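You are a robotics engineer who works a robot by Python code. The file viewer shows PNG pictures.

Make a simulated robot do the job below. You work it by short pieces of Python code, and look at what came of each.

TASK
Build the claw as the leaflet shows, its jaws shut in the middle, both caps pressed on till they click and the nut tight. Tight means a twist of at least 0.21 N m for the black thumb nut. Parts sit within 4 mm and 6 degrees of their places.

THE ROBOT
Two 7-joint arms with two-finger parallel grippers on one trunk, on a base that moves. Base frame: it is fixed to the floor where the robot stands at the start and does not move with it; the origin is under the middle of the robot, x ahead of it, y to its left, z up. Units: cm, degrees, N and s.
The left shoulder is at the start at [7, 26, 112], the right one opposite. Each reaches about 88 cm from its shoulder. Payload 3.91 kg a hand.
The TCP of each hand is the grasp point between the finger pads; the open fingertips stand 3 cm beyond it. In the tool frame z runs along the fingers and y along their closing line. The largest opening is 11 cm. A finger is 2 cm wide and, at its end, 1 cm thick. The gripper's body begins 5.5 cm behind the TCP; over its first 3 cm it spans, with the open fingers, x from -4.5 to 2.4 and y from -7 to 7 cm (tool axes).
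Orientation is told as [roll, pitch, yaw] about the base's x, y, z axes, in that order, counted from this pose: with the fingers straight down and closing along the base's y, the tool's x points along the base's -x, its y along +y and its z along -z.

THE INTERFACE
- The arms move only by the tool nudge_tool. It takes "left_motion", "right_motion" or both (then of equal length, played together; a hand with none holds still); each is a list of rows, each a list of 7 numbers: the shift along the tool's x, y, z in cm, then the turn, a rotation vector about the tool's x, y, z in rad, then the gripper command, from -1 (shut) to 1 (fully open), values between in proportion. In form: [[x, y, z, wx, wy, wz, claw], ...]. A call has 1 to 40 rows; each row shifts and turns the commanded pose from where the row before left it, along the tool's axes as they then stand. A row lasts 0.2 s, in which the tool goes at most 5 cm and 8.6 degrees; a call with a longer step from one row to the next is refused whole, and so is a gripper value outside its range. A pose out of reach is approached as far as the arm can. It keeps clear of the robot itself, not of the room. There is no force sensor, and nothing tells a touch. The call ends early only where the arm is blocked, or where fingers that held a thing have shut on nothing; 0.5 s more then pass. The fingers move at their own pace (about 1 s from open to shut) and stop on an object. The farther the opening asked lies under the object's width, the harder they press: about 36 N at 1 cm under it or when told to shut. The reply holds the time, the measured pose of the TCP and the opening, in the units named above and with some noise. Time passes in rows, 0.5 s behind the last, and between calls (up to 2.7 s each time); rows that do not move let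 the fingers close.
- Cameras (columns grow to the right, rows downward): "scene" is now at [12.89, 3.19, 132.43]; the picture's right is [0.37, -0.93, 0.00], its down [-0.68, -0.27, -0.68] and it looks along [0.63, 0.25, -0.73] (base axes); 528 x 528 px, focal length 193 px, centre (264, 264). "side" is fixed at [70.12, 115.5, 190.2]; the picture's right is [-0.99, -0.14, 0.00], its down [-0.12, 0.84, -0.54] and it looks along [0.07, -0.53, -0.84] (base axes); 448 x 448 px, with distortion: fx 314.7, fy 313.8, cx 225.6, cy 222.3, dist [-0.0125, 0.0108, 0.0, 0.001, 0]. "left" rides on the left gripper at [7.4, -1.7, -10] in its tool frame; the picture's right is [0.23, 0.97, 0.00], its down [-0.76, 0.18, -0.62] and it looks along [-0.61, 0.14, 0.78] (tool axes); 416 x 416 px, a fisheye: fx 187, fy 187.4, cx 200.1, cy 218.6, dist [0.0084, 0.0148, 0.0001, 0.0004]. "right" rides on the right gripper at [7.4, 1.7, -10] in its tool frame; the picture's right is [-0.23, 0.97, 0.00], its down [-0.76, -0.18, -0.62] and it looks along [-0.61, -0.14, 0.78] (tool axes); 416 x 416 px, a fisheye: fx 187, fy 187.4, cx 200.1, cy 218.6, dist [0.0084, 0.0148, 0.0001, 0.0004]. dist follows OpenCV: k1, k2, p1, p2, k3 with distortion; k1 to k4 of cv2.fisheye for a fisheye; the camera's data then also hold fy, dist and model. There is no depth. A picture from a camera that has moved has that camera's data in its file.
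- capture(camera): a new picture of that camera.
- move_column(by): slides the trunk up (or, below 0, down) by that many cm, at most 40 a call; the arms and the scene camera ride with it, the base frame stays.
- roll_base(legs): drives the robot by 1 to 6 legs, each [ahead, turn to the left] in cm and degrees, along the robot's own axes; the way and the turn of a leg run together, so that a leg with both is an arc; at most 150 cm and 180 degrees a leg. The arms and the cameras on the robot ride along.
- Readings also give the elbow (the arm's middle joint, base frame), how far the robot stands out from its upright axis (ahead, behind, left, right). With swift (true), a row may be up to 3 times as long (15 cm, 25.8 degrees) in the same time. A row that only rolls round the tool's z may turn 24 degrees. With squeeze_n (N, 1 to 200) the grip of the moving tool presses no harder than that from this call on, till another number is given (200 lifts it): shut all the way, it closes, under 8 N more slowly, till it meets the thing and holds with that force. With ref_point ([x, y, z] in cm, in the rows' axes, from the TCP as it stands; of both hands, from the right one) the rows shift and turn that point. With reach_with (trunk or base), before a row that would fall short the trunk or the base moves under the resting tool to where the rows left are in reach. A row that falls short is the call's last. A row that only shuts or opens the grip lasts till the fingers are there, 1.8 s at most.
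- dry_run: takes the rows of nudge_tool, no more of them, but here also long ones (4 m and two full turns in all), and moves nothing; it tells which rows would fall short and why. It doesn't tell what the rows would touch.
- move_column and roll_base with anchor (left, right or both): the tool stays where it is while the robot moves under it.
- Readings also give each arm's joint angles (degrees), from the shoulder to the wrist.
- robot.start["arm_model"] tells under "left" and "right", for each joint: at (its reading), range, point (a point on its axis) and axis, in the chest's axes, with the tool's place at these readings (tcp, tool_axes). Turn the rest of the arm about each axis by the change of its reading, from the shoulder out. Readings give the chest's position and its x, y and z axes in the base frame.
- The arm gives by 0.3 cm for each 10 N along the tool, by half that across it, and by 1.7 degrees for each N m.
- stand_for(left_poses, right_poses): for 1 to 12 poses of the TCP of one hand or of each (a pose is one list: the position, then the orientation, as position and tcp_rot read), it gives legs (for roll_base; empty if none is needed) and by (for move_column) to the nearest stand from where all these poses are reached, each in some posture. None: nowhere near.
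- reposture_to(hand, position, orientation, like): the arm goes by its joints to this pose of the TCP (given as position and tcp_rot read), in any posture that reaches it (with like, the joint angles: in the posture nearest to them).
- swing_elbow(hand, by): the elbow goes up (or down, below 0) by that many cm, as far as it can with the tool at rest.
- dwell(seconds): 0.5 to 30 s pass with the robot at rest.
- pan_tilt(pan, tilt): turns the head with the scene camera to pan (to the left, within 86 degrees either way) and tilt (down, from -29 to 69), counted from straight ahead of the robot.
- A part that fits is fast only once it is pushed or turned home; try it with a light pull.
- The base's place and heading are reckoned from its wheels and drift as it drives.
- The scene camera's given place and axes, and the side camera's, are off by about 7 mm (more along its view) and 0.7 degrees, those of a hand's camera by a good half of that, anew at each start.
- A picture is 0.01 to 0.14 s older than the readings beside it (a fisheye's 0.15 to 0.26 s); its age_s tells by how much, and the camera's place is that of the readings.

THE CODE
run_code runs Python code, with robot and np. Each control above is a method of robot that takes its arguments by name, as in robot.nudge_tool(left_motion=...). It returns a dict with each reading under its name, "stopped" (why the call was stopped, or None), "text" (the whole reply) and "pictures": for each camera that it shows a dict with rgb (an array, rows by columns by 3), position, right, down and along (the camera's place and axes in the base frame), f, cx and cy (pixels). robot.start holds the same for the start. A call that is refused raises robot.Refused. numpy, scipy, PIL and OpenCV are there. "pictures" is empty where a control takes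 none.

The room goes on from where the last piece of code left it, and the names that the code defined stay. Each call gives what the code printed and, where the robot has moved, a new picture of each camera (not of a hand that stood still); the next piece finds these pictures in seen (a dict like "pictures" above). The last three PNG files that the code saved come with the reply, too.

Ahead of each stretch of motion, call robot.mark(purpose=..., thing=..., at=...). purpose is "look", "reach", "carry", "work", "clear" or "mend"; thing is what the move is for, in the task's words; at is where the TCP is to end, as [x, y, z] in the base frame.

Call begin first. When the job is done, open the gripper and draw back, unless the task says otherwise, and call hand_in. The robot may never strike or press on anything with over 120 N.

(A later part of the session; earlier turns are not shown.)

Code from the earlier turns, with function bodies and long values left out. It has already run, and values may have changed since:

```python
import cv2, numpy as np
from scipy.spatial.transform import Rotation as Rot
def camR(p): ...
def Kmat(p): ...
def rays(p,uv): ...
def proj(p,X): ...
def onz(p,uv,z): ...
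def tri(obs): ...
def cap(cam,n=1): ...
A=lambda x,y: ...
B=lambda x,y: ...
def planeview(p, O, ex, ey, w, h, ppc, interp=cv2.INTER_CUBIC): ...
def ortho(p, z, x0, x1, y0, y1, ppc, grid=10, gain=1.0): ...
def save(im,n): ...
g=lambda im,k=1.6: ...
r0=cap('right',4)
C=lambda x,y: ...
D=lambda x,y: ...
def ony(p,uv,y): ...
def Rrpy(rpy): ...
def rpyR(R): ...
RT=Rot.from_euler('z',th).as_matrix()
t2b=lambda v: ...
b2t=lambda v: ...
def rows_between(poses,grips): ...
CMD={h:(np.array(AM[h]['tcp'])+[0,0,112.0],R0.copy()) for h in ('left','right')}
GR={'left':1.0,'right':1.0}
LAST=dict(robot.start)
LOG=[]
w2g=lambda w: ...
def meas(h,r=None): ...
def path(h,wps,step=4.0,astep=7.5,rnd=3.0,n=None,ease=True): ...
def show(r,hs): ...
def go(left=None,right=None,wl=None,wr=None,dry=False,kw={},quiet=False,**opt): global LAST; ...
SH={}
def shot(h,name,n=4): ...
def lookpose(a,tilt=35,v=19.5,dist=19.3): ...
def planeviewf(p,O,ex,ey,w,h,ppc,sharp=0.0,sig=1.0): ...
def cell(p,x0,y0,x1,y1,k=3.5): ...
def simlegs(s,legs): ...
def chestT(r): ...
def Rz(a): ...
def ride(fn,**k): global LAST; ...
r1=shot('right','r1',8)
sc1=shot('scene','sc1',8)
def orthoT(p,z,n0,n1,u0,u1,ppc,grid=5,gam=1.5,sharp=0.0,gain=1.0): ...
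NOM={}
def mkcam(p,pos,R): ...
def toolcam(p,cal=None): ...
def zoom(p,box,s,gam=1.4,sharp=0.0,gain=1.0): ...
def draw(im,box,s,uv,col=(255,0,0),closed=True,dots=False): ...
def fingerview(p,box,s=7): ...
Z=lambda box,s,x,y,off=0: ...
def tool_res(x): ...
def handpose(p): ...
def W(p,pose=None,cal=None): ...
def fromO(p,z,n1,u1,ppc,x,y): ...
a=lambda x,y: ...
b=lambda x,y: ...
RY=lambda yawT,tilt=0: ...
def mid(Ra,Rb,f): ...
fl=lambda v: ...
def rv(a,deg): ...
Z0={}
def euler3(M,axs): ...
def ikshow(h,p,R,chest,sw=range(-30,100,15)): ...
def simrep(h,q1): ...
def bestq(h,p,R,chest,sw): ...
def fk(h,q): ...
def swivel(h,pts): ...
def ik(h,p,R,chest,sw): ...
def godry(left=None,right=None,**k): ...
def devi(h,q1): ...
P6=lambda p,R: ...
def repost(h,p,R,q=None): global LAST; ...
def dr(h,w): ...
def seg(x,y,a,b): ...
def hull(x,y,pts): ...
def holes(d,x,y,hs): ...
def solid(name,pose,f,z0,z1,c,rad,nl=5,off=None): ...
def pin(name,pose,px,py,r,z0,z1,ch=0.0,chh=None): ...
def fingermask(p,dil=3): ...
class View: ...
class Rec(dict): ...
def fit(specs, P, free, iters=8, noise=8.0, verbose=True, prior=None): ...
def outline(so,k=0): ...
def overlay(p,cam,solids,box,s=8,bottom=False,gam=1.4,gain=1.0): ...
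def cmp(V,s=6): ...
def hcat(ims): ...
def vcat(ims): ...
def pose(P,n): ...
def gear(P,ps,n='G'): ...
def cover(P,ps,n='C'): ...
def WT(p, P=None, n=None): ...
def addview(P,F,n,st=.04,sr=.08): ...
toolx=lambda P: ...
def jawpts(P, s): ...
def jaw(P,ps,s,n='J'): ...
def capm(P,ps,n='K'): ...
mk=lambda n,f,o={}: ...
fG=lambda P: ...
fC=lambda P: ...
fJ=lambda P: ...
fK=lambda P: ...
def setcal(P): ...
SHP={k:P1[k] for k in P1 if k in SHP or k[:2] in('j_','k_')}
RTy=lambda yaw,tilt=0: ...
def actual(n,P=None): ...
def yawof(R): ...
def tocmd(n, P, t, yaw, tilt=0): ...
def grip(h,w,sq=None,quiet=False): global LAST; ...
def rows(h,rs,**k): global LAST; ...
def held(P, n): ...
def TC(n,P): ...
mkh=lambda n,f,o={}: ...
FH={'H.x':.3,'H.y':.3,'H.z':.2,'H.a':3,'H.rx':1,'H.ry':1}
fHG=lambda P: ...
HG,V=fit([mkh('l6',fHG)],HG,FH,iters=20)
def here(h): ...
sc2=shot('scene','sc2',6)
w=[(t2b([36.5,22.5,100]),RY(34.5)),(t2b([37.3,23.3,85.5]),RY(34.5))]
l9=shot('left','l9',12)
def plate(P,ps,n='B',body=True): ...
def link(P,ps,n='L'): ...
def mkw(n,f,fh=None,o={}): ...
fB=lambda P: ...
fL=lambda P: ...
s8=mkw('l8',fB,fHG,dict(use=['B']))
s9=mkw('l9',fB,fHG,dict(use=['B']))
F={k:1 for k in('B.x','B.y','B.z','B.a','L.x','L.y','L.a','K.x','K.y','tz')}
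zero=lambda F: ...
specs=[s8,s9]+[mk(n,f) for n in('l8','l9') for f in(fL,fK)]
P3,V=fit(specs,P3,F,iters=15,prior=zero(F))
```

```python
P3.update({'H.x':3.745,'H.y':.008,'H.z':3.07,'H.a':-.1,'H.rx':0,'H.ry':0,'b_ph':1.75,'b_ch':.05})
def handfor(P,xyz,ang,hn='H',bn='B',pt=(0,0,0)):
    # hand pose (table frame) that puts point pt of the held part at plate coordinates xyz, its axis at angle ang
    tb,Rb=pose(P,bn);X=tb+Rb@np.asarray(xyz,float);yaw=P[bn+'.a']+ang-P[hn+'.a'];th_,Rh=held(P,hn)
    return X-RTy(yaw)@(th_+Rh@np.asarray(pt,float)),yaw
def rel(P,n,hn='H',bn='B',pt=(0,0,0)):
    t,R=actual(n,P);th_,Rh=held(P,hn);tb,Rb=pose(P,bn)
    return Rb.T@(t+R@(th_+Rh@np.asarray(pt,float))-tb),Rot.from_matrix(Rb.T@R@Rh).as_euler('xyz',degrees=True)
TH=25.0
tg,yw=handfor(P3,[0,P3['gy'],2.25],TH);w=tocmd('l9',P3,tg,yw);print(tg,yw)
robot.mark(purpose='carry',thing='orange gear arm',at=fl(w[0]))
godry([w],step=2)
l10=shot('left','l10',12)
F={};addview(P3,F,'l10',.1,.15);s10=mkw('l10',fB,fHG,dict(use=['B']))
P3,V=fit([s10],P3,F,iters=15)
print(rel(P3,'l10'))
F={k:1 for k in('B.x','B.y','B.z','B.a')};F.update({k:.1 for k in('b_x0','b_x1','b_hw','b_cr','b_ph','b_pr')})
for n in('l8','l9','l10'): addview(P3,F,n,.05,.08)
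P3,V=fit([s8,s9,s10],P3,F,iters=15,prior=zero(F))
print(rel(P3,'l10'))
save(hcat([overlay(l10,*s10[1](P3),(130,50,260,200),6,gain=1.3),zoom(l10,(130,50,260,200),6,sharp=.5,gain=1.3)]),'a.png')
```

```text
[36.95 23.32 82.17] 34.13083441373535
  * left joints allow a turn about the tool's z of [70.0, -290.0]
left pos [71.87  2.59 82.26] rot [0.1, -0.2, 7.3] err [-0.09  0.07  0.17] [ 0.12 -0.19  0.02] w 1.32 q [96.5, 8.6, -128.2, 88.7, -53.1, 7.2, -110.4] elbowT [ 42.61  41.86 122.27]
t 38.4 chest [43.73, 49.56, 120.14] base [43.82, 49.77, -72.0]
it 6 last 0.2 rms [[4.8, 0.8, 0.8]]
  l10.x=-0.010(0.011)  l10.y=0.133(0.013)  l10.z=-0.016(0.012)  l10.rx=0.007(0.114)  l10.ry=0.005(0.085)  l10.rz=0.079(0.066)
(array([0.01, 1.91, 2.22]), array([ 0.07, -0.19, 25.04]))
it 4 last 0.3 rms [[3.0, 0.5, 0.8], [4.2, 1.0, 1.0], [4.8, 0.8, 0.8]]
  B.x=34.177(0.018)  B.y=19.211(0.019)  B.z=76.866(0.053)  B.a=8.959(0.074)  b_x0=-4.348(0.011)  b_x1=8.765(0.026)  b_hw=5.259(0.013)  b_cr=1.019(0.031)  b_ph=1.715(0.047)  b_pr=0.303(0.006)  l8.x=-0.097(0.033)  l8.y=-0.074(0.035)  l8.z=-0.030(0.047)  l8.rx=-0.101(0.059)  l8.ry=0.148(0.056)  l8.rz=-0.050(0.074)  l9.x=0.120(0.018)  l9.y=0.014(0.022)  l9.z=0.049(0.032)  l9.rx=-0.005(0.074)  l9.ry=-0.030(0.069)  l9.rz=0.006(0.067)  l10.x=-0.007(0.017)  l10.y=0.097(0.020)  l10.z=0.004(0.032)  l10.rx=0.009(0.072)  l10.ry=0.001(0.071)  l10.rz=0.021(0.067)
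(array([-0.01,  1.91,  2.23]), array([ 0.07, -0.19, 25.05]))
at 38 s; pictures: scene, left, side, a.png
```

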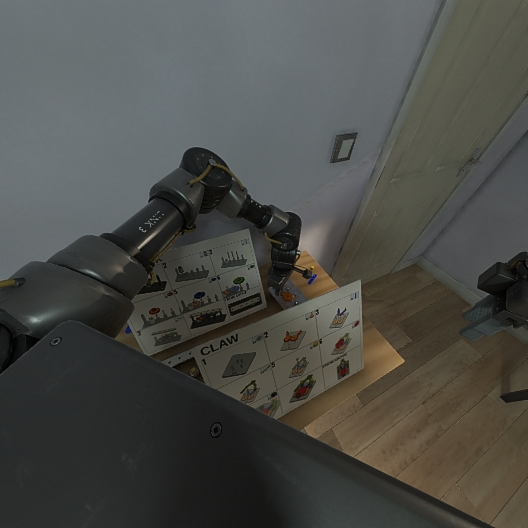

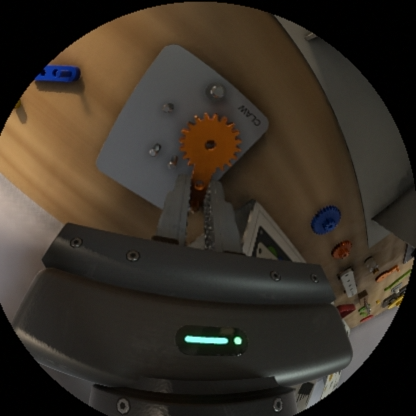

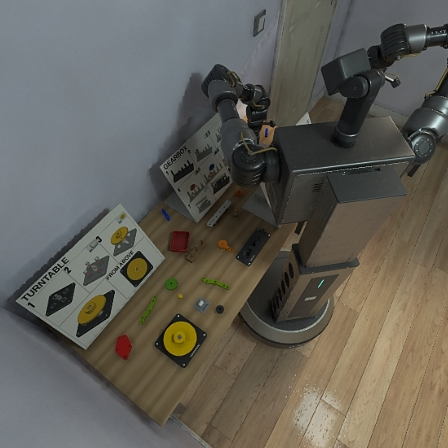

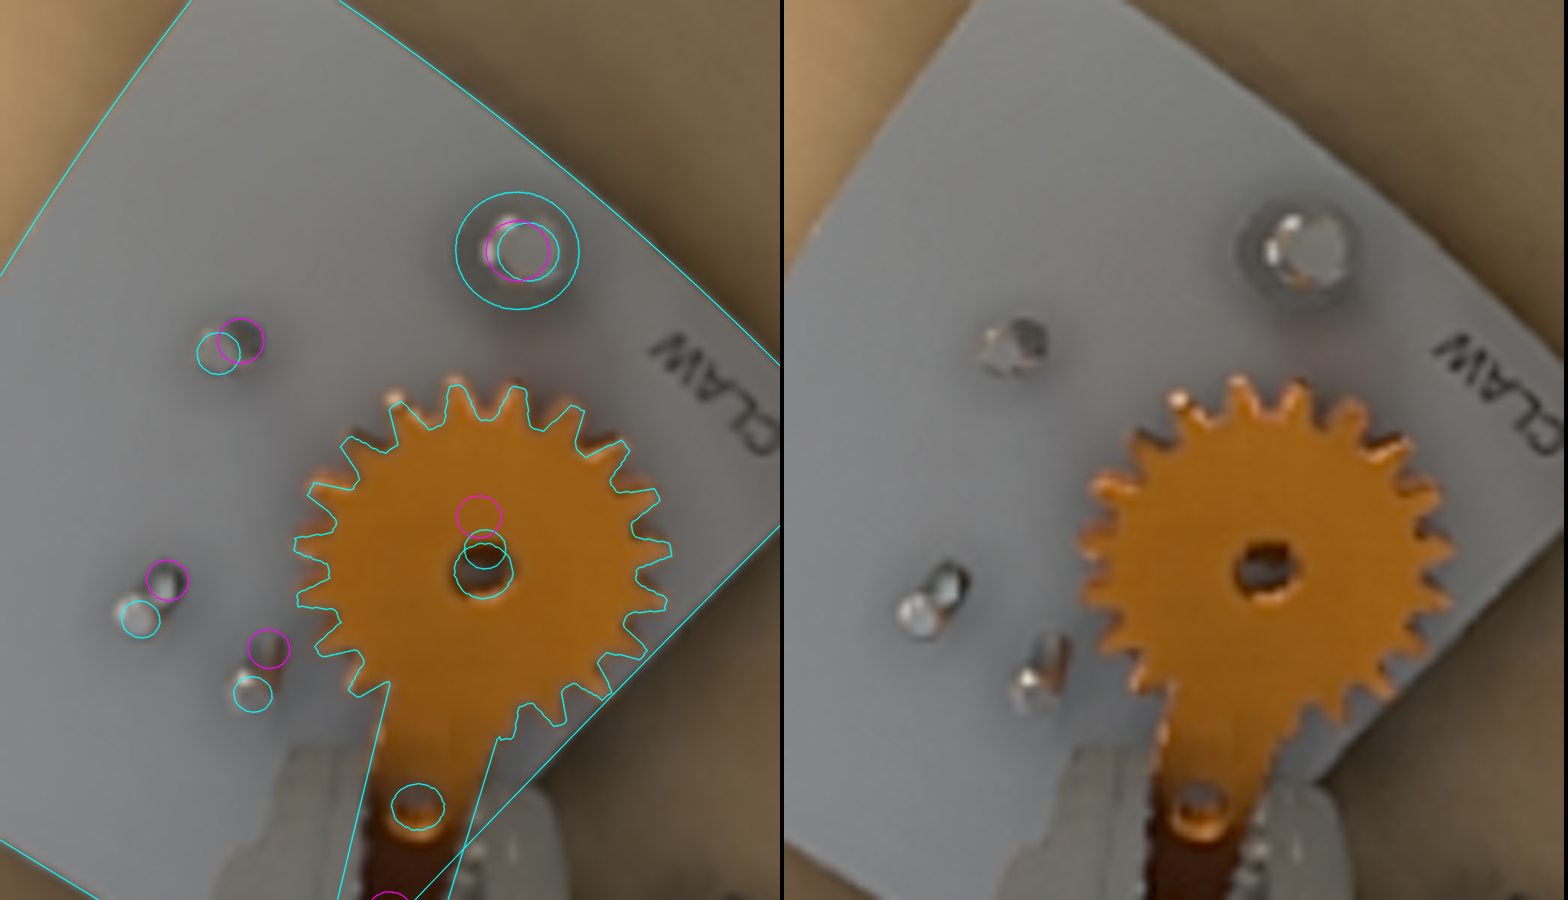

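```python
def shiftB(h,P,d,dyaw=0,about=None,bn='B',**k):
    # shift the hand by plate-frame offsets (a list gives a path)
    d=np.atleast_2d(d);Rb=RT@Rz(P[bn+'.a']);p0,R0_=CMD[h];w=[]
    c=p0 if about is None else p0+R0_@np.asarray(about,float)
    for x in d: w.append((c+Rz(dyaw)@(p0-c)+Rb@x,Rz(dyaw)@R0_))
    k.setdefault('step',.4);k.setdefault('rnd',0.05)
    return godry(**{h:w},**k)
CNT={'left':10,'right':3}
def track(h,P,f,fh,use=['B'],n=10,heldfit=True,box=(130,50,260,200)):
    CNT[h]+=1;nm=h[0]+str(CNT[h]);p=shot(h,nm,n);P=dict(P)
    F={};addview(P,F,nm,.12,.12);s_=mkw(nm,f,fh,dict(use=use))
    P,V=fit([s_],P,F,iters=15)
    if fh and heldfit: Q,_=fit([mkw(nm,f,fh,dict(use=['H']))],P,FH,iters=15)
    save(hcat([overlay(p,*s_[1](P),box,6,gain=1.3),zoom(p,box,6,sharp=.5,gain=1.3)]),'a.png')
    if fh: print(nm,'rel',rel(P,nm))
    return P,nm
shiftB('left',P3,[-.01,.08,-.3])
P3,nm=track('left',P3,fB,fHG)
```

```text
* left joints allow a turn about the tool's z of [70.0, -290.0]
left pos [71.91  2.63 81.86] rot [0.1, -0.2, 7.3] err [-0.07  0.03  0.07] [ 0.12 -0.19  0.02] w 1.32 q [96.2, 8.6, -128.3, 88.8, -52.9, 6.9, -110.4] elbowT [ 42.81  41.57 122.37]
t 39.0 chest [43.74, 49.55, 120.14] base [43.82, 49.77, -72.0]
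it 4 last 0.1 rms [[4.4, 0.9, 0.9]]
  l11.x=-0.005(0.009)  l11.y=-0.026(0.010)  l11.z=0.234(0.011)  l11.rx=-0.097(0.091)  l11.ry=-0.111(0.069)  l11.rz=0.015(0.057)
Traceback (most recent call last):
  File "code40", line 19, in <module>
    P3,nm=track('left',P3,fB,fHG)
          ~~~~~^^^^^^^^^^^^^^^^^^
  File "code40", line 14, in track
    if fh and heldfit: Q,_=fit([mkw(nm,f,fh,dict(use=['H']))],P,FH,iters=15)
                           ~~~^^^^^^^^^^^^^^^^^^^^^^^^^^^^^^^^^^^^^^^^^^^^^^
ValueError: need at least one array to concatenate
at 39 s; pictures: scene, side
```

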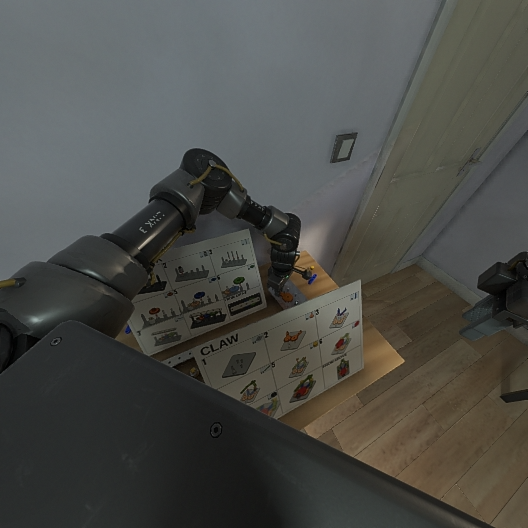

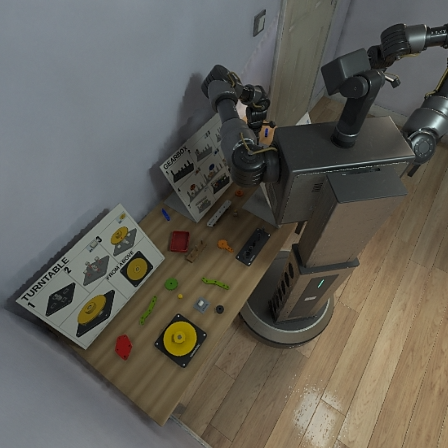

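```python
fHG=lambda P:gear(P,held(P,'H'),'H')
def track(h,P,f,fh,use=['B'],n=10,heldfit=True,box=(130,50,260,200),nm=None,s=6,gain=1.3):
    if nm is None: CNT[h]+=1;nm=h[0]+str(CNT[h]);shot(h,nm,n)
    p=SH[nm];P=dict(P)
    F={};addview(P,F,nm,.15,.12);s_=mkw(nm,f,fh,dict(use=use))
    P,V=fit([s_],P,F,iters=15)
    if fh and heldfit: Q,_=fit([mkw(nm,f,fh,dict(use=['H']))],P,FH,iters=15)
    save(hcat([overlay(p,*s_[1](P),box,s,gain=gain),zoom(p,box,s,sharp=.5,gain=gain)]),'a.png')
    if fh: print(nm,'rel',*[np.round(x,3).tolist() for x in rel(P,nm)])
    print('actual-cmd',actual(nm,P)[0]-b2t(p['cmd'][0]))
    return P,nm
P3,nm=track('left',P3,fB,fHG,nm='l11')
for n in('l9','l10'): print(actual(n,P3)[0]-b2t(SH[n]['cmd'][0]))
```

```text
it 4 last 0.1 rms [[4.4, 0.9, 0.9]]
  l11.x=-0.005(0.009)  l11.y=-0.027(0.010)  l11.z=0.235(0.011)  l11.rx=-0.091(0.091)  l11.ry=-0.109(0.070)  l11.rz=0.015(0.057)
it 3 last 0.2 rms [[5.9, 1.7, 1.6]]
  H.x=3.750(0.011)  H.y=0.000(0.007)  H.z=3.097(0.032)  H.a=-0.219(0.124)  H.rx=0.852(0.449)  H.ry=0.251(0.453)
l11 rel [-0.028, 1.948, 2.108] [-0.067, -0.183, 25.061]
actual-cmd [-0.06  0.02  0.26]
[-0.07  0.16  0.1 ]
[-0.05  0.06  0.08]
at 39 s; pictures: a.png
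```

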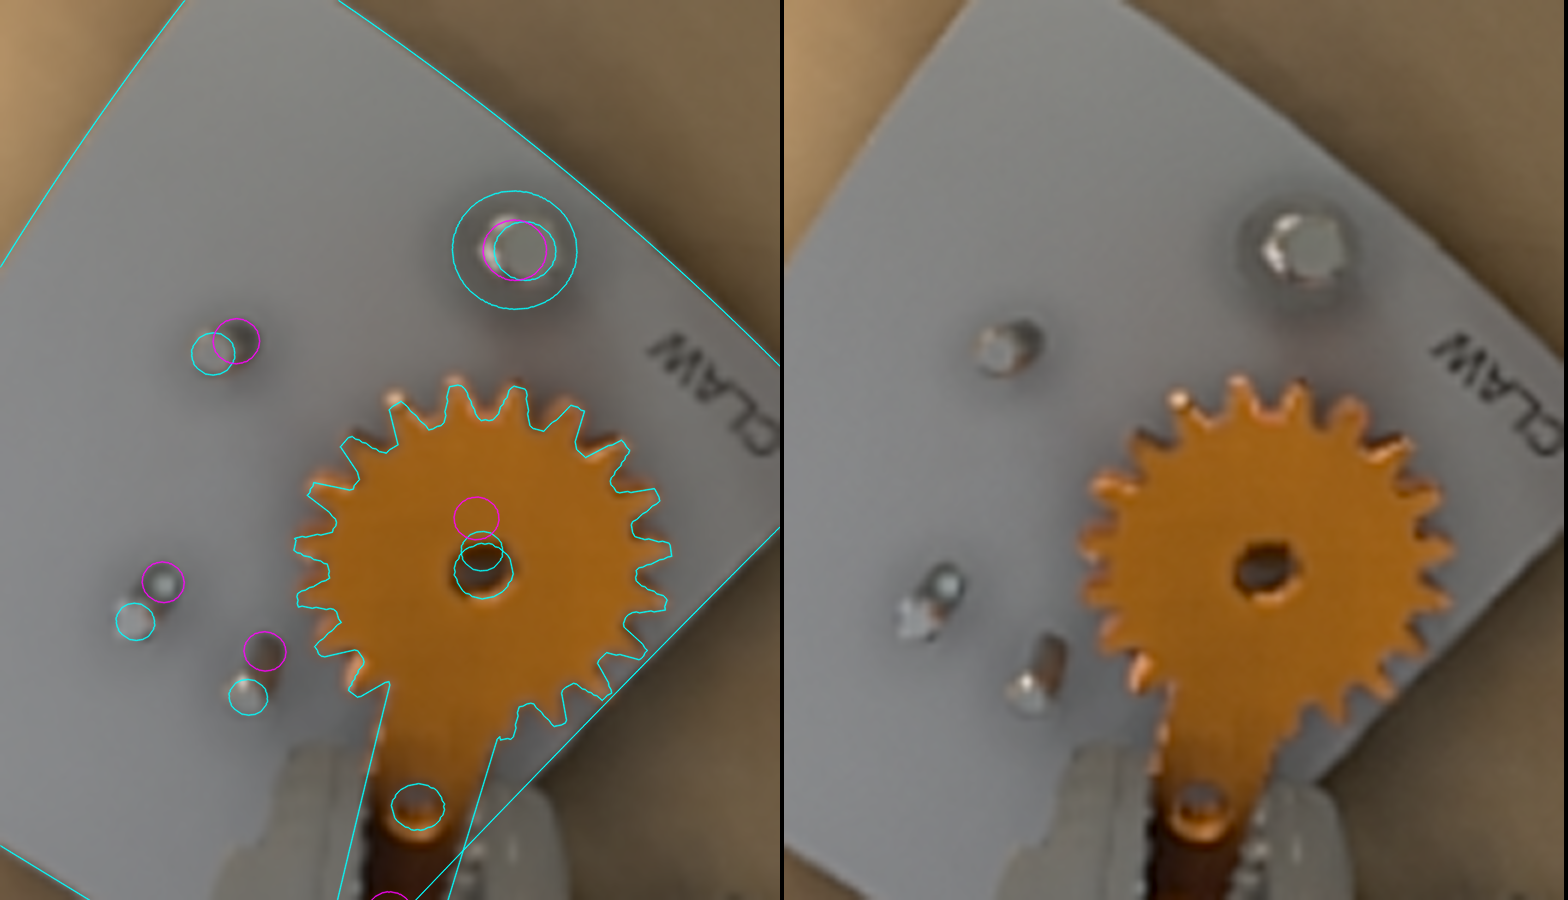

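```python
def settle(s=.5):
    global LAST
    LAST=robot.dwell(seconds=s);return LAST
settle();show(LAST,['left'])
P3,nm=track('left',P3,fB,fHG)
```

```text
left pos [71.91  2.65 81.84] rot [0.2, -0.2, 7.4] err [-0.07  0.05  0.05] [ 0.22 -0.17  0.12] w 1.32 q [96.1, 8.7, -128.3, 88.8, -52.9, 6.9, -110.4] elbowT [ 42.81  41.57 122.37]
t 39.5 chest [43.74, 49.55, 120.14] base [43.82, 49.77, -72.0]
it 5 last 0.3 rms [[4.9, 0.9, 0.9]]
  l12.x=-0.014(0.009)  l12.y=0.033(0.010)  l12.z=0.064(0.011)  l12.rx=-0.034(0.092)  l12.ry=-0.057(0.071)  l12.rz=0.036(0.056)
it 2 last 0.3 rms [[5.9, 1.7, 1.7]]
  H.x=3.751(0.011)  H.y=0.001(0.007)  H.z=3.090(0.032)  H.a=-0.185(0.123)  H.rx=0.903(0.444)  H.ry=0.162(0.458)
l12 rel [-0.035, 2.034, 1.924] [0.069, -0.171, 25.134]
actual-cmd [-0.07  0.1   0.08]
at 39 s; pictures: scene, side, a.png
```

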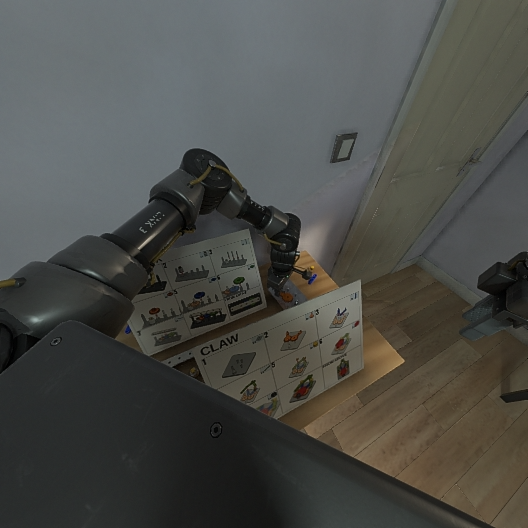

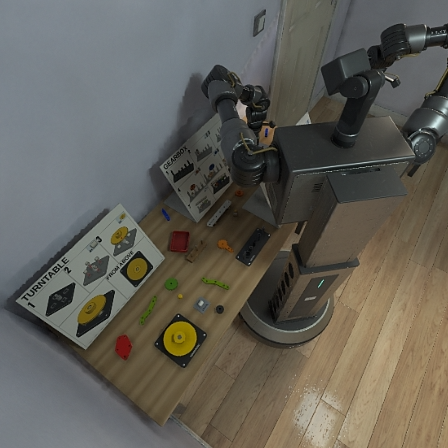

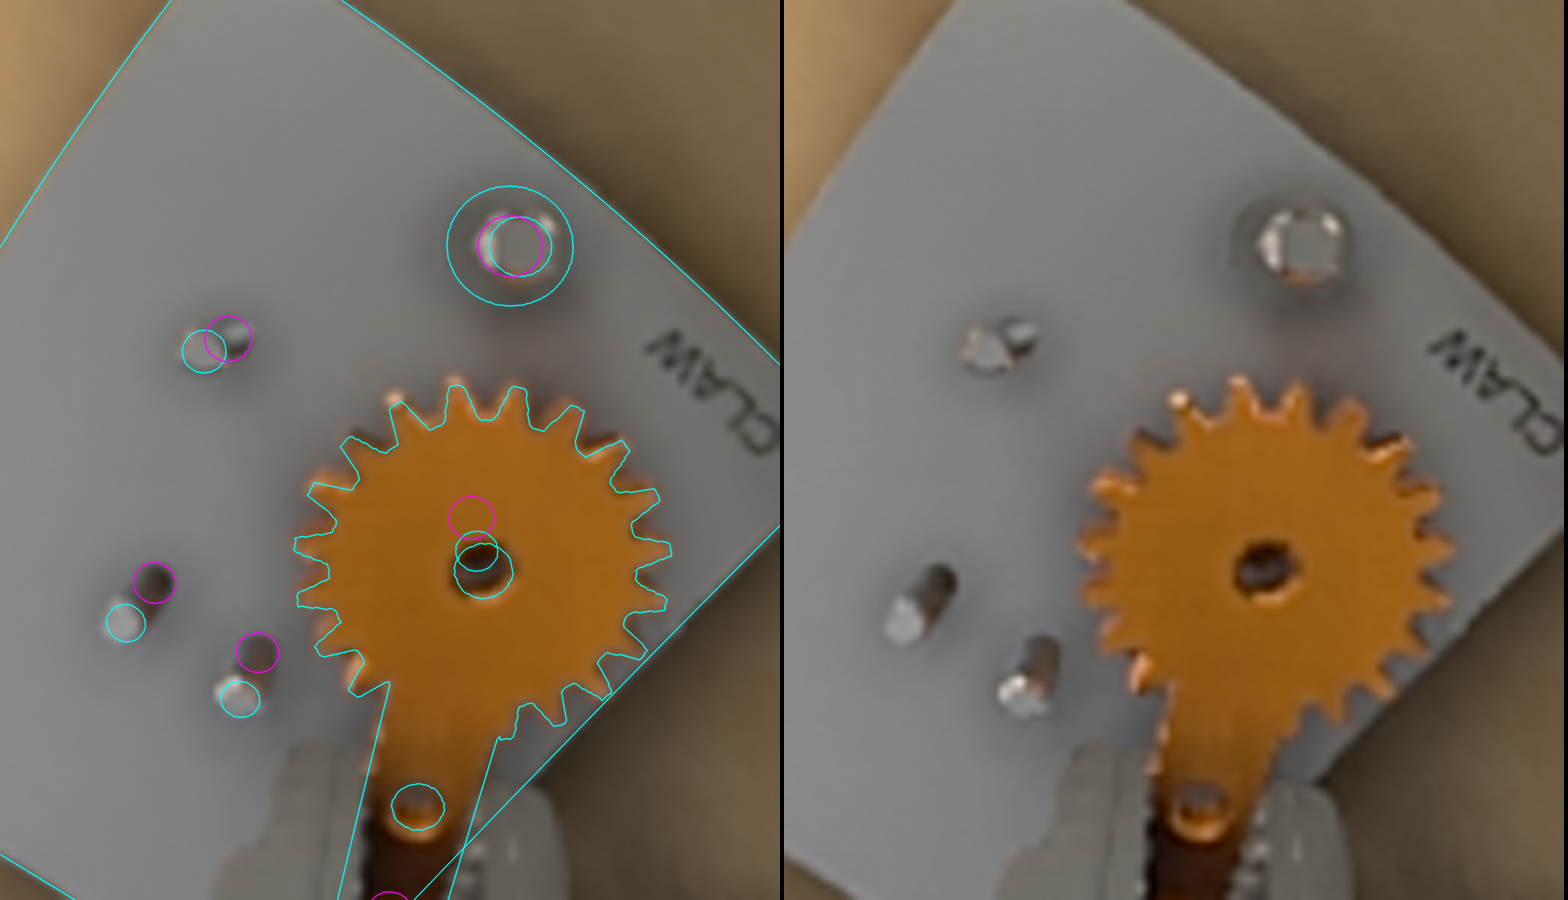

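```python
def go(left=None,right=None,wl=None,wr=None,dry=False,kw={},quiet=False,hold=2,gstart=0,**opt):
    global LAST
    W_={h:w for h,w in (('left',left),('right',right)) if w is not None}
    n=opt.pop('n',None) or max(len(path(h,w,**opt))-1 for h,w in W_.items())
    ps={h:path(h,w,n=n,**opt) for h,w in W_.items()}
    gs={h:(GR[h] if {'left':wl,'right':wr}[h] is None else w2g({'left':wl,'right':wr}[h])) for h in W_}
    args={h+'_motion':rows_between(ps[h],[GR[h] if i<gstart else gs[h] for i in range(n)])+[[0,0,0,0,0,0,gs[h]]]*hold for h in W_}
    if dry: return n,robot.dry_run(**args)['text']
    r=robot.nudge_tool(**args,**kw);LAST=r
    for h in W_:
        CMD[h]=ps[h][-1];GR[h]=gs[h]
    LOG.append(({h:(CMD[h][0].copy(),CMD[h][1].copy()) for h in CMD},{k:v for k,v in r.items() if k!='pictures'}))
    if not quiet or r['stopped']: show(r,W_)
    return r
shiftB('left',P3,[[.02,-.03,-.08],[.02,-.03,-.75]],step=.25)
P3,nm=track('left',P3,fB,fHG)
```

```text
* left joints allow a turn about the tool's z of [70.0, -290.0]
left pos [71.89  2.66 80.96] rot [0.2, -0.2, 7.3] err [-0.1   0.09 -0.08] [ 0.22 -0.17  0.02] w 1.32 q [95.2, 8.4, -128.6, 87.9, -52.5, 6.5, -110.8] elbowT [ 42.89  41.15 121.47]
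t 40.9 chest [43.74, 49.55, 120.14] base [43.82, 49.77, -72.0]
it 5 last 0.2 rms [[4.9, 0.9, 0.8]]
  l13.x=0.054(0.008)  l13.y=0.052(0.009)  l13.z=0.065(0.010)  l13.rx=-0.103(0.089)  l13.ry=0.042(0.072)  l13.rz=-0.012(0.056)
it 3 last 0.2 rms [[6.0, 1.7, 1.6]]
  H.x=3.750(0.011)  H.y=0.005(0.006)  H.z=3.100(0.031)  H.a=-0.094(0.117)  H.rx=0.964(0.415)  H.ry=0.692(0.433)
l13 rel [-0.032, 2.008, 1.123] [0.096, -0.17, 25.049]
actual-cmd [-0.09  0.1   0.03]
at 41 s; pictures: scene, left, side, a.png
```

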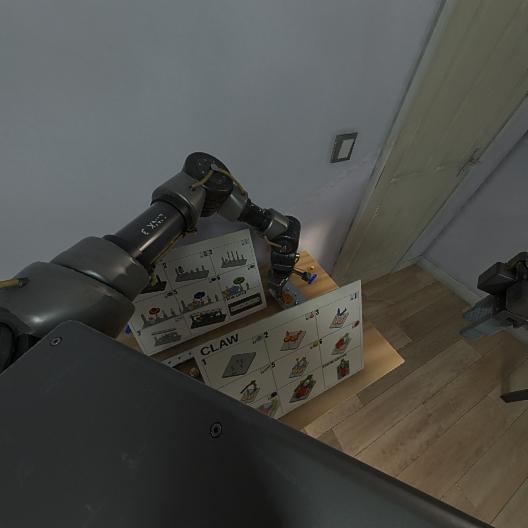

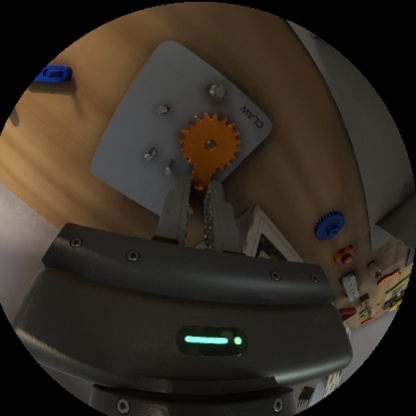

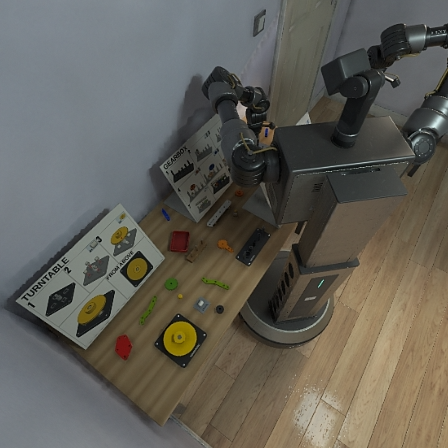

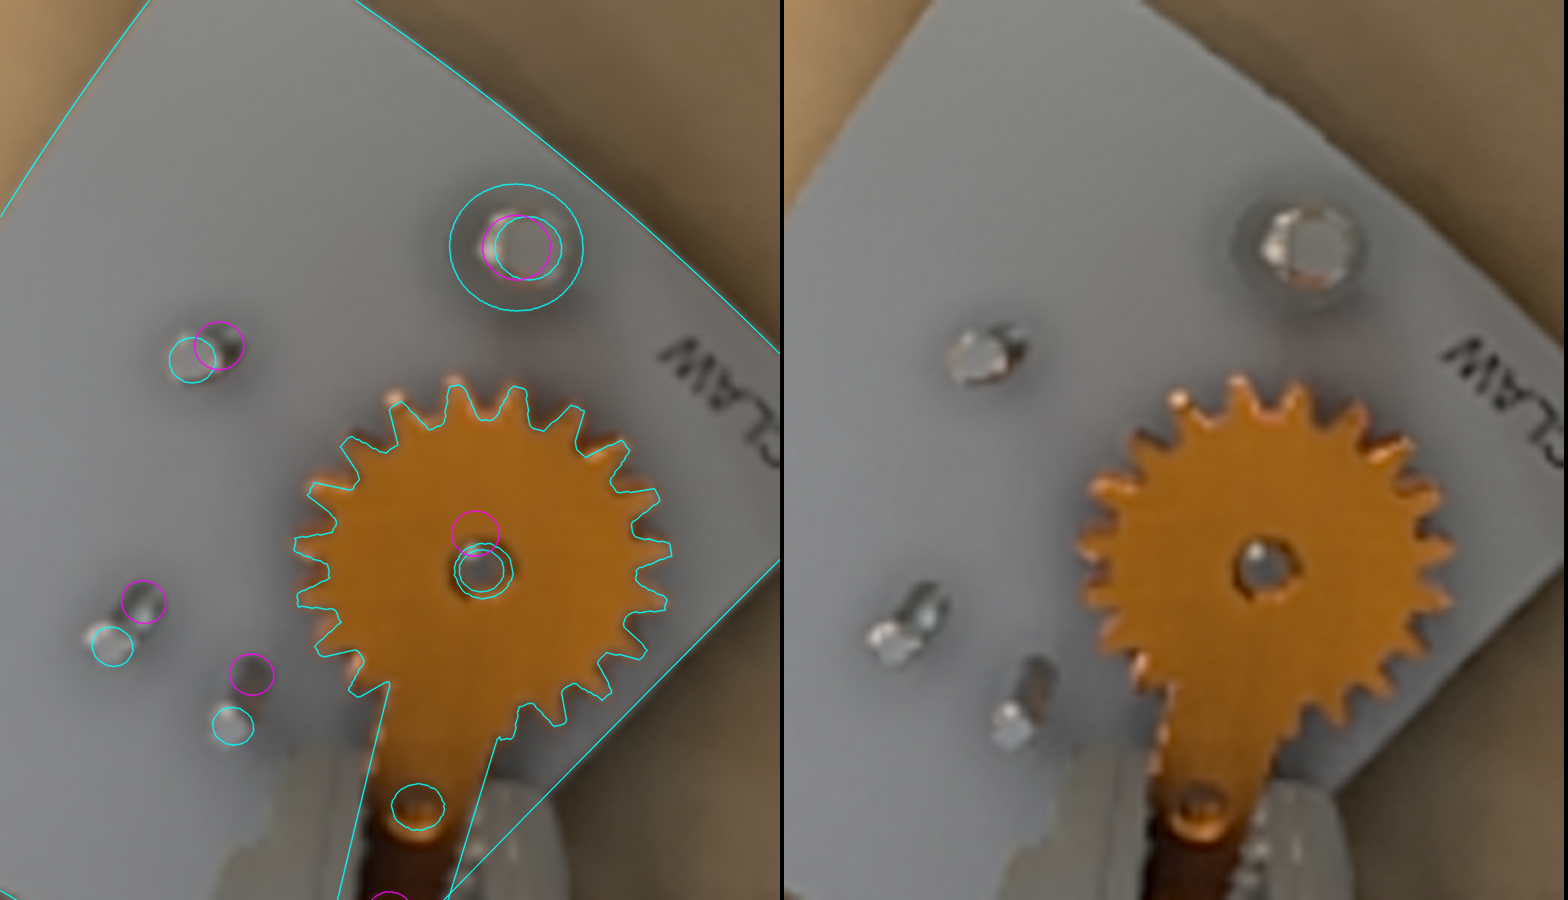

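```python
shiftB('left',P3,[0,0,-1.06],step=.45)
P3,nm=track('left',P3,fB,fHG)
```

```text
* left joints allow a turn about the tool's z of [70.0, -300.0]
left pos [71.92  2.65 79.99] rot [0.1, -0.1, 7.4] err [-0.07  0.08  0.01] [ 0.11 -0.09  0.12] w 1.32 q [92.5, 9.2, -125.7, 86.3, -55.0, 4.7, -113.0] elbowT [ 43.17  41.57 119.9 ]
t 42.3 chest [43.73, 49.59, 120.09] base [43.82, 49.77, -72.0]
it 5 last 0.3 rms [[5.1, 0.9, 0.8]]
  l14.x=0.007(0.007)  l14.y=0.049(0.007)  l14.z=0.052(0.009)  l14.rx=-0.179(0.083)  l14.ry=0.102(0.065)  l14.rz=-0.060(0.052)
it 3 last 0.1 rms [[5.3, 1.5, 1.4]]
  H.x=3.748(0.011)  H.y=-0.002(0.007)  H.z=3.053(0.034)  H.a=-0.084(0.134)  H.rx=0.473(0.474)  H.ry=0.013(0.459)
l14 rel [-0.026, 2.01, 0.125] [-0.016, 0.075, 25.055]
actual-cmd [-0.08  0.12  0.07]
at 42 s; pictures: scene, left, side, a.png
```

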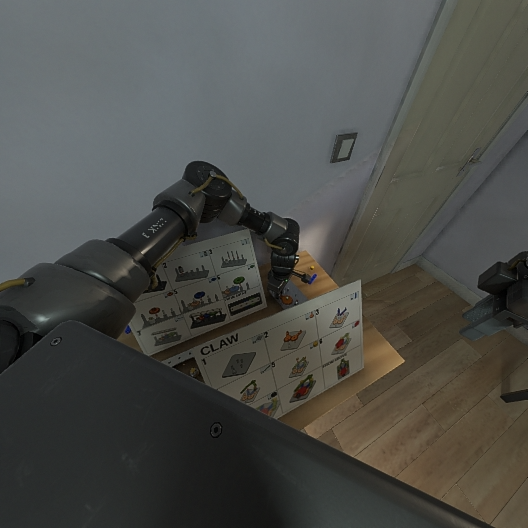

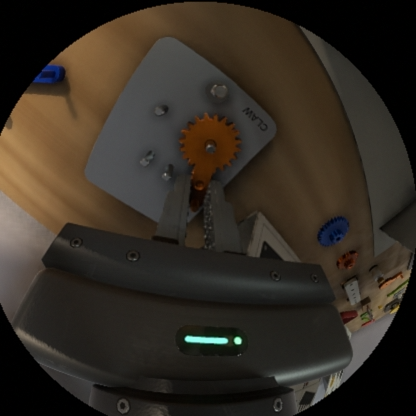

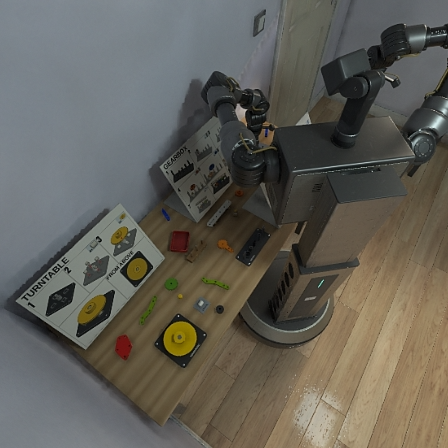

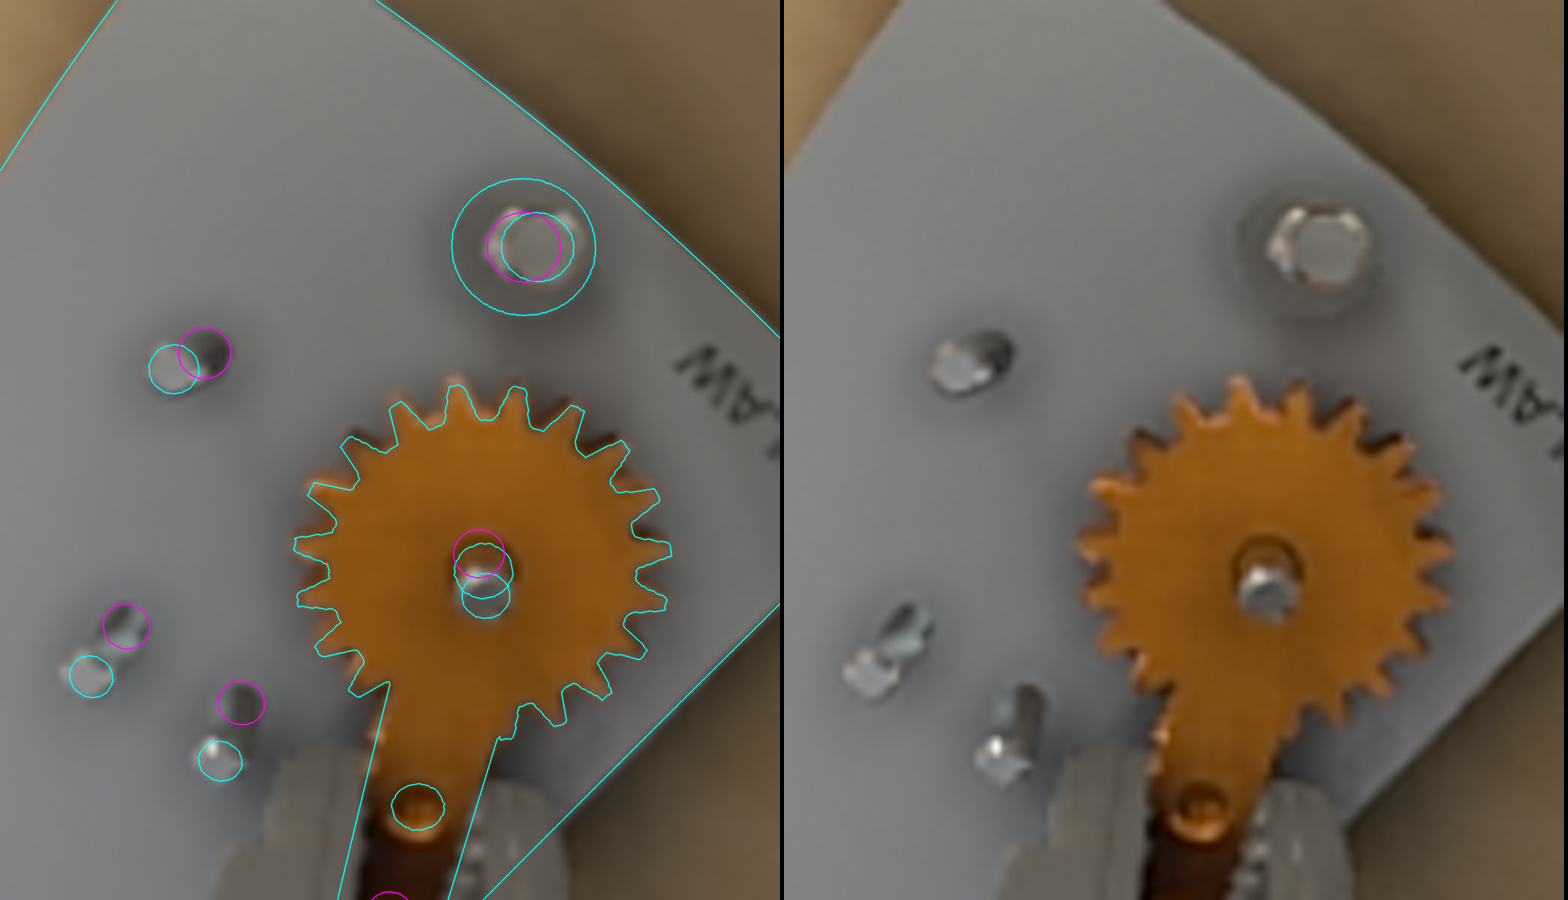

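```python
p_,y_=here('left')
w=[(t2b(p_+[0,0,5]),RY(y_)),(t2b([35,22.5,100]),RY(y_+5)),(t2b([32,25,110]),RY(65)),(t2b([20,33,110]),RY(102))]
robot.mark(purpose='clear',thing='orange gear arm',at=fl(w[-1][0]))
rows('left',[[0,0,.06,0,0,0,w2g(1.95)],[0,0,0,0,0,0]])
print(go(w,dry=True,rnd=3))
shot('left','l15',10);CNT['left']=15
def onB(P,x,y,z,a,bn='B'):
    tb,Rb=pose(P,bn);return tb+Rb@np.array([x,y,z]),Rb@Rz(a)
P3.update({'GL.a':25,'GL.z':0,'GL.x':0,'GL.y':0})
fGL=lambda P:gear(P,onB(P,P['GL.x'],P['gy']+P['GL.y'],P['GL.z'],P['GL.a']),'GL')
def asm(*fs):
    def f(P):
        so=fB(P)+[s for f_ in fs for s in f_(P)]
        return so
    return f
save(zoom(SH['l15'],(130,50,260,230),6,sharp=.5,gain=1.3),'a.png')
```

```text
* left joints allow a turn about the tool's z of [70.0, -300.0]
left pos [71.93  2.58 79.85] rot [0.1, 0.1, 7.3] err [-0.06  0.01 -0.07] [0.09 0.11 0.02] w 2.12 q [92.4, 9.2, -125.8, 86.2, -54.9, 4.6, -113.1] elbowT [ 43.37  41.65 119.47]
t 43.2 chest [43.72, 49.57, 119.98] base [43.82, 49.77, -72.0]
(15, 'every row is in reach')
at 43 s; pictures: scene, left, side, a.png
```

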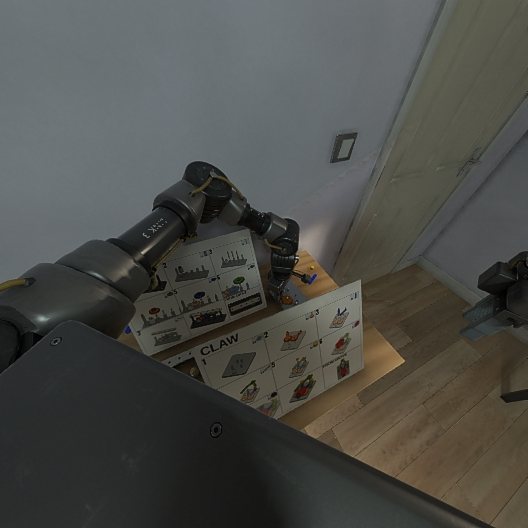

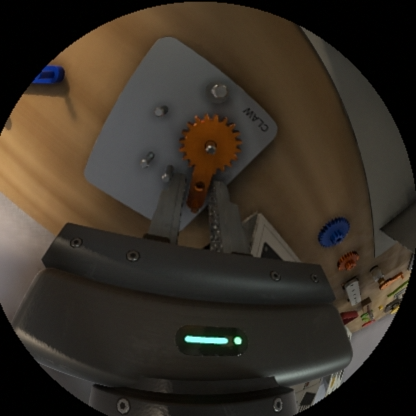

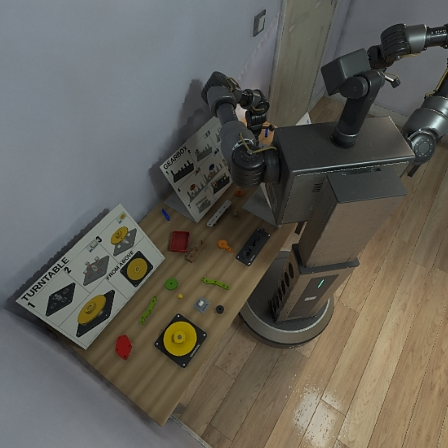

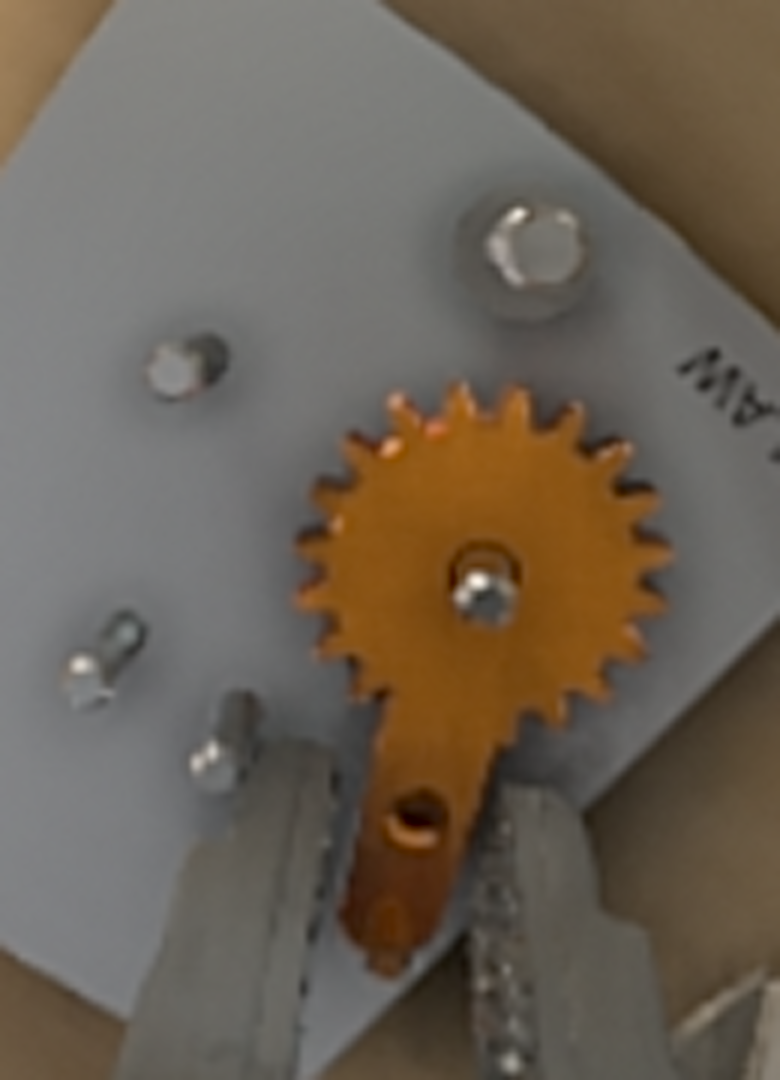

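```python
def scene_(P,parts,bn='B'):
    ps=pose(P,bn);gy,lx,ly,sx,pr,ph,ch,T=[P[k] for k in('gy','lx','ly','sx','b_pr','b_ph','b_ch','g_T')]
    pp=[(0,gy),(0,-gy),(lx,ly),(lx,-ly)];base=plate(P,ps)
    zc=T+P['c_T']+P['CV.z'] if 'CV' in parts else T
    top=[pin('Bstud',ps,sx,0,P['b_sr'],zc,P['b_sh'],ch,.15)]+[pin('Bp%d'%i,ps,x,y,pr,zc,ph,ch,.15) for i,(x,y) in enumerate(pp)]
    l1=[];l2=[];l15=[];l3=[]
    for n,(x,y),fn in (('GL',pp[0],gear),('GR',pp[1],gear),('LL',pp[2],link),('LR',pp[3],link)):
        if n in parts:
            q=onB(P,x+P[n+'.x'],y+P[n+'.y'],P[n+'.z'],P[n+'.a'],bn);so=fn(P,q,n);l1.append(so[1])
            if 'J'+n[1] in parts:
                l15.append(so[0]);z1=so[0]['zs'][0];top.append(pin(n+'pin',q,P['g_L'],0,so[0]['rad'],min(T+P['j_T'],z1-.16),z1,P['g_ch'],.15))
            else: top.append(so[0])
            if n[0]=='L' and 'K'+n[1] in parts:
                k='K'+n[1];l3+=capm(P,(q[0]+q[1]@[P['g_L']+P[k+'.x'],P[k+'.y'],T+P['j_T']+P[k+'.z']],q[1]),k)
    for n,s in (('JL',1),('JR',-1)):
        if n in parts: l2+=jaw(P,onB(P,P[n+'.x'],P[n+'.y'],T+P[n+'.z'],P[n+'.a'],bn),s,n)
    if 'CV' in parts: l2+=cover(P,onB(P,P['CV.x'],P['CV.y'],T+P['CV.z'],P['CV.a'],bn),'CV')
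    low=[pin('Bp%d'%i,ps,x,y,pr,0,T) for i,(x,y) in enumerate(pp)]
    return l3+top+l2+l15+l1+low+base[-2:]
A_=lambda *parts:(lambda P:scene_(P,parts))
F={k:1 for k in('B.x','B.y','B.z','B.a','GL.a')};F.update({k:.1 for k in('b_x0','b_x1','b_hw','b_cr','b_ph','b_pr','b_sr','b_dr','GL.z','GL.x','GL.y')});F['b_sh']=.3
for n in('l12','l13','l14','l15'): addview(P3,F,n,.05,.08)
specs=[mkw(n,fB,fHG,dict(use=['B'])) for n in('l12','l13','l14')]+[mkw('l15',A_('GL'))]
P3,V=fit(specs,P3,F,iters=15,prior=zero(F))
for n in('l12','l13','l14'): print(rel(P3,n),actual(n,P3)[0]-b2t(SH[n]['cmd'][0]))
print(actual('l15',P3)[0]-b2t(SH['l15']['cmd'][0]))
save(overlay(SH['l15'],*specs[-1][1](P3),(130,50,260,230),6,gain=1.3),'a.png')
def boxpts(x,y,z,d=.6):
    g_=[np.linspace(a,b,max(2,int(abs(b-a)/d)+1)) for a,b in(x,y,z)];X=np.stack(np.meshgrid(*g_,indexing='ij'),-1)
    m=np.zeros(X.shape[:3],bool);m[[0,-1]]=1;m[:,[0,-1]]=1;m[:,:,[0,-1]]=1;return X[m]
def cylpts(a,b,r,d=.8):
    a=np.asarray(a,float);b=np.asarray(b,float);L=np.linalg.norm(b-a);z=(b-a)/L;x=np.cross(z,[.3,.5,.8]);x/=np.linalg.norm(x);y=np.cross(z,x)
    t=np.linspace(0,2*np.pi,int(2*np.pi*r/d)+4);c=np.outer(np.cos(t),x)+np.outer(np.sin(t),y)
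    return np.vstack([a+z*s+r*c for s in np.linspace(0,L,int(L/d)+2)]+[e+f*r*c for e in(a,b) for f in(.35,.7)])
def handpts(h,w):
    c,Rc=NOM[h];hw=max(5.65,w/2+1.6)
    return {'fing':np.vstack([boxpts((-1,1),(s*w/2,s*(w/2+t)),z) for s in(1,-1) for t,z in((1,(3,1)),(1.6,(1,-5.5)))]),'body':np.vstack([boxpts((-2.4,2.4),(-hw,hw),(-5.5,-10.4)),boxpts((-4.5,-2.4),(-2.5,2.5),(-7,-10.4))]),
     'flange':cylpts([0,0,-10.4],[0,0,-15.5],3.4),'cam':np.vstack([c+boxpts((-1.4,1.4),(-1.4,1.4),(-2.5,0))@Rc.T,cylpts([2.5,c[1]/3,-12.5],c-1.2*Rc[:,2],.6)])}
def armpts(h,q,chest,w):
    tcp,R,pts=fk(h,q);c,a_=chest;Q=Rz(a_);Rj=np.eye(3);ax=[]
    for i in range(7): ax.append(Rj@Z0[h]['ax'][i]);Rj=Rj@rv(Z0[h]['ax'][i],q[i])
    o={k:tcp+v@R.T for k,v in handpts(h,w).items()}
    o['j6']=np.vstack([cylpts(pts[5]-3.9*ax[5],pts[5]+3.9*ax[5],3.7),cylpts(pts[5]-5.2*ax[5],pts[5]+5.2*ax[5],.8)]);o['j5']=np.vstack([cylpts(pts[4]-4.6*ax[4],pts[4]+4.6*ax[4],3.9),cylpts(pts[4]-5.8*ax[4],pts[4]+5.8*ax[4],.8)])
    o['fore']=cylpts(pts[3],pts[4]+(pts[3]-pts[4])*.12,4.8,1.2);o['elb']=cylpts(pts[3]-6*ax[3],pts[3]+6*ax[3],5.5,1.2);o['up']=cylpts(pts[1],pts[3],5.8,1.5)
    return {k:b2t(c+v@Q.T) for k,v in o.items()}
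o=armpts('left',sc2['read']['left_joint angles'],chestT(sc2['read']),1.3)
box=(215,30,385,280);im=zoom(sc2,box,4,gam=2)
for k,v in o.items():
    q=proj(sc2,t2b(v));draw(im,np.array(box),4,cv2.convexHull(q.astype(np.float32))[:,0],(255,0,0))
save(im,'b.png')
```

```text
it 14 last 0.3 rms [[4.8, 0.9, 0.9], [4.9, 0.9, 0.8], [5.1, 0.9, 0.8], [5.5, 0.9, 0.9]]
  B.x=34.202(0.009)  B.y=19.212(0.010)  B.z=76.898(0.028)  B.a=8.999(0.049)  GL.a=25.036(0.092)  b_x0=-4.323(0.007)  b_x1=8.722(0.016)  b_hw=5.228(0.008)  b_cr=1.018(0.016)  b_ph=1.742(0.023)  b_pr=0.292(0.003)  b_sr=0.384(0.004)  b_dr=0.741(0.010)  GL.z=0.001(0.030)  GL.x=-0.005(0.008)  GL.y=-0.012(0.007)  b_sh=2.590(0.104)  l12.x=0.028(0.011)  l12.y=0.037(0.011)  l12.z=0.023(0.021)  l12.rx=-0.003(0.069)  l12.ry=-0.047(0.063)  l12.rz=0.037(0.058)  l13.x=0.087(0.010)  l13.y=0.056(0.012)  l13.z=0.025(0.021)  l13.rx=-0.049(0.070)  l13.ry=-0.004(0.064)  l13.rz=0.024(0.058)  l14.x=0.042(0.010)  l14.y=0.051(0.011)  l14.z=0.023(0.020)  l14.rx=-0.076(0.067)  l14.ry=0.058(0.061)  l14.rz=-0.029(0.056)  l15.x=0.055(0.010)  l15.y=0.097(0.010)  l15.z=0.021(0.021)  l15.rx=-0.036(0.065)  l15.ry=-0.038(0.060)  l15.rz=-0.010(0.056)
(array([-0.02,  2.04,  1.85]), array([ 0.1 , -0.18, 25.1 ])) [-0.03  0.11  0.04]
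(array([-0.02,  2.01,  1.05]), array([ 0.12, -0.24, 25.05])) [-0.06  0.1  -0.01]
(array([-0.01,  2.01,  0.06]), array([ 0.05, -0.02, 25.05])) [-0.04  0.12  0.04]
[-0.03  0.08 -0.04]
at 43 s; pictures: a.png, b.png
```

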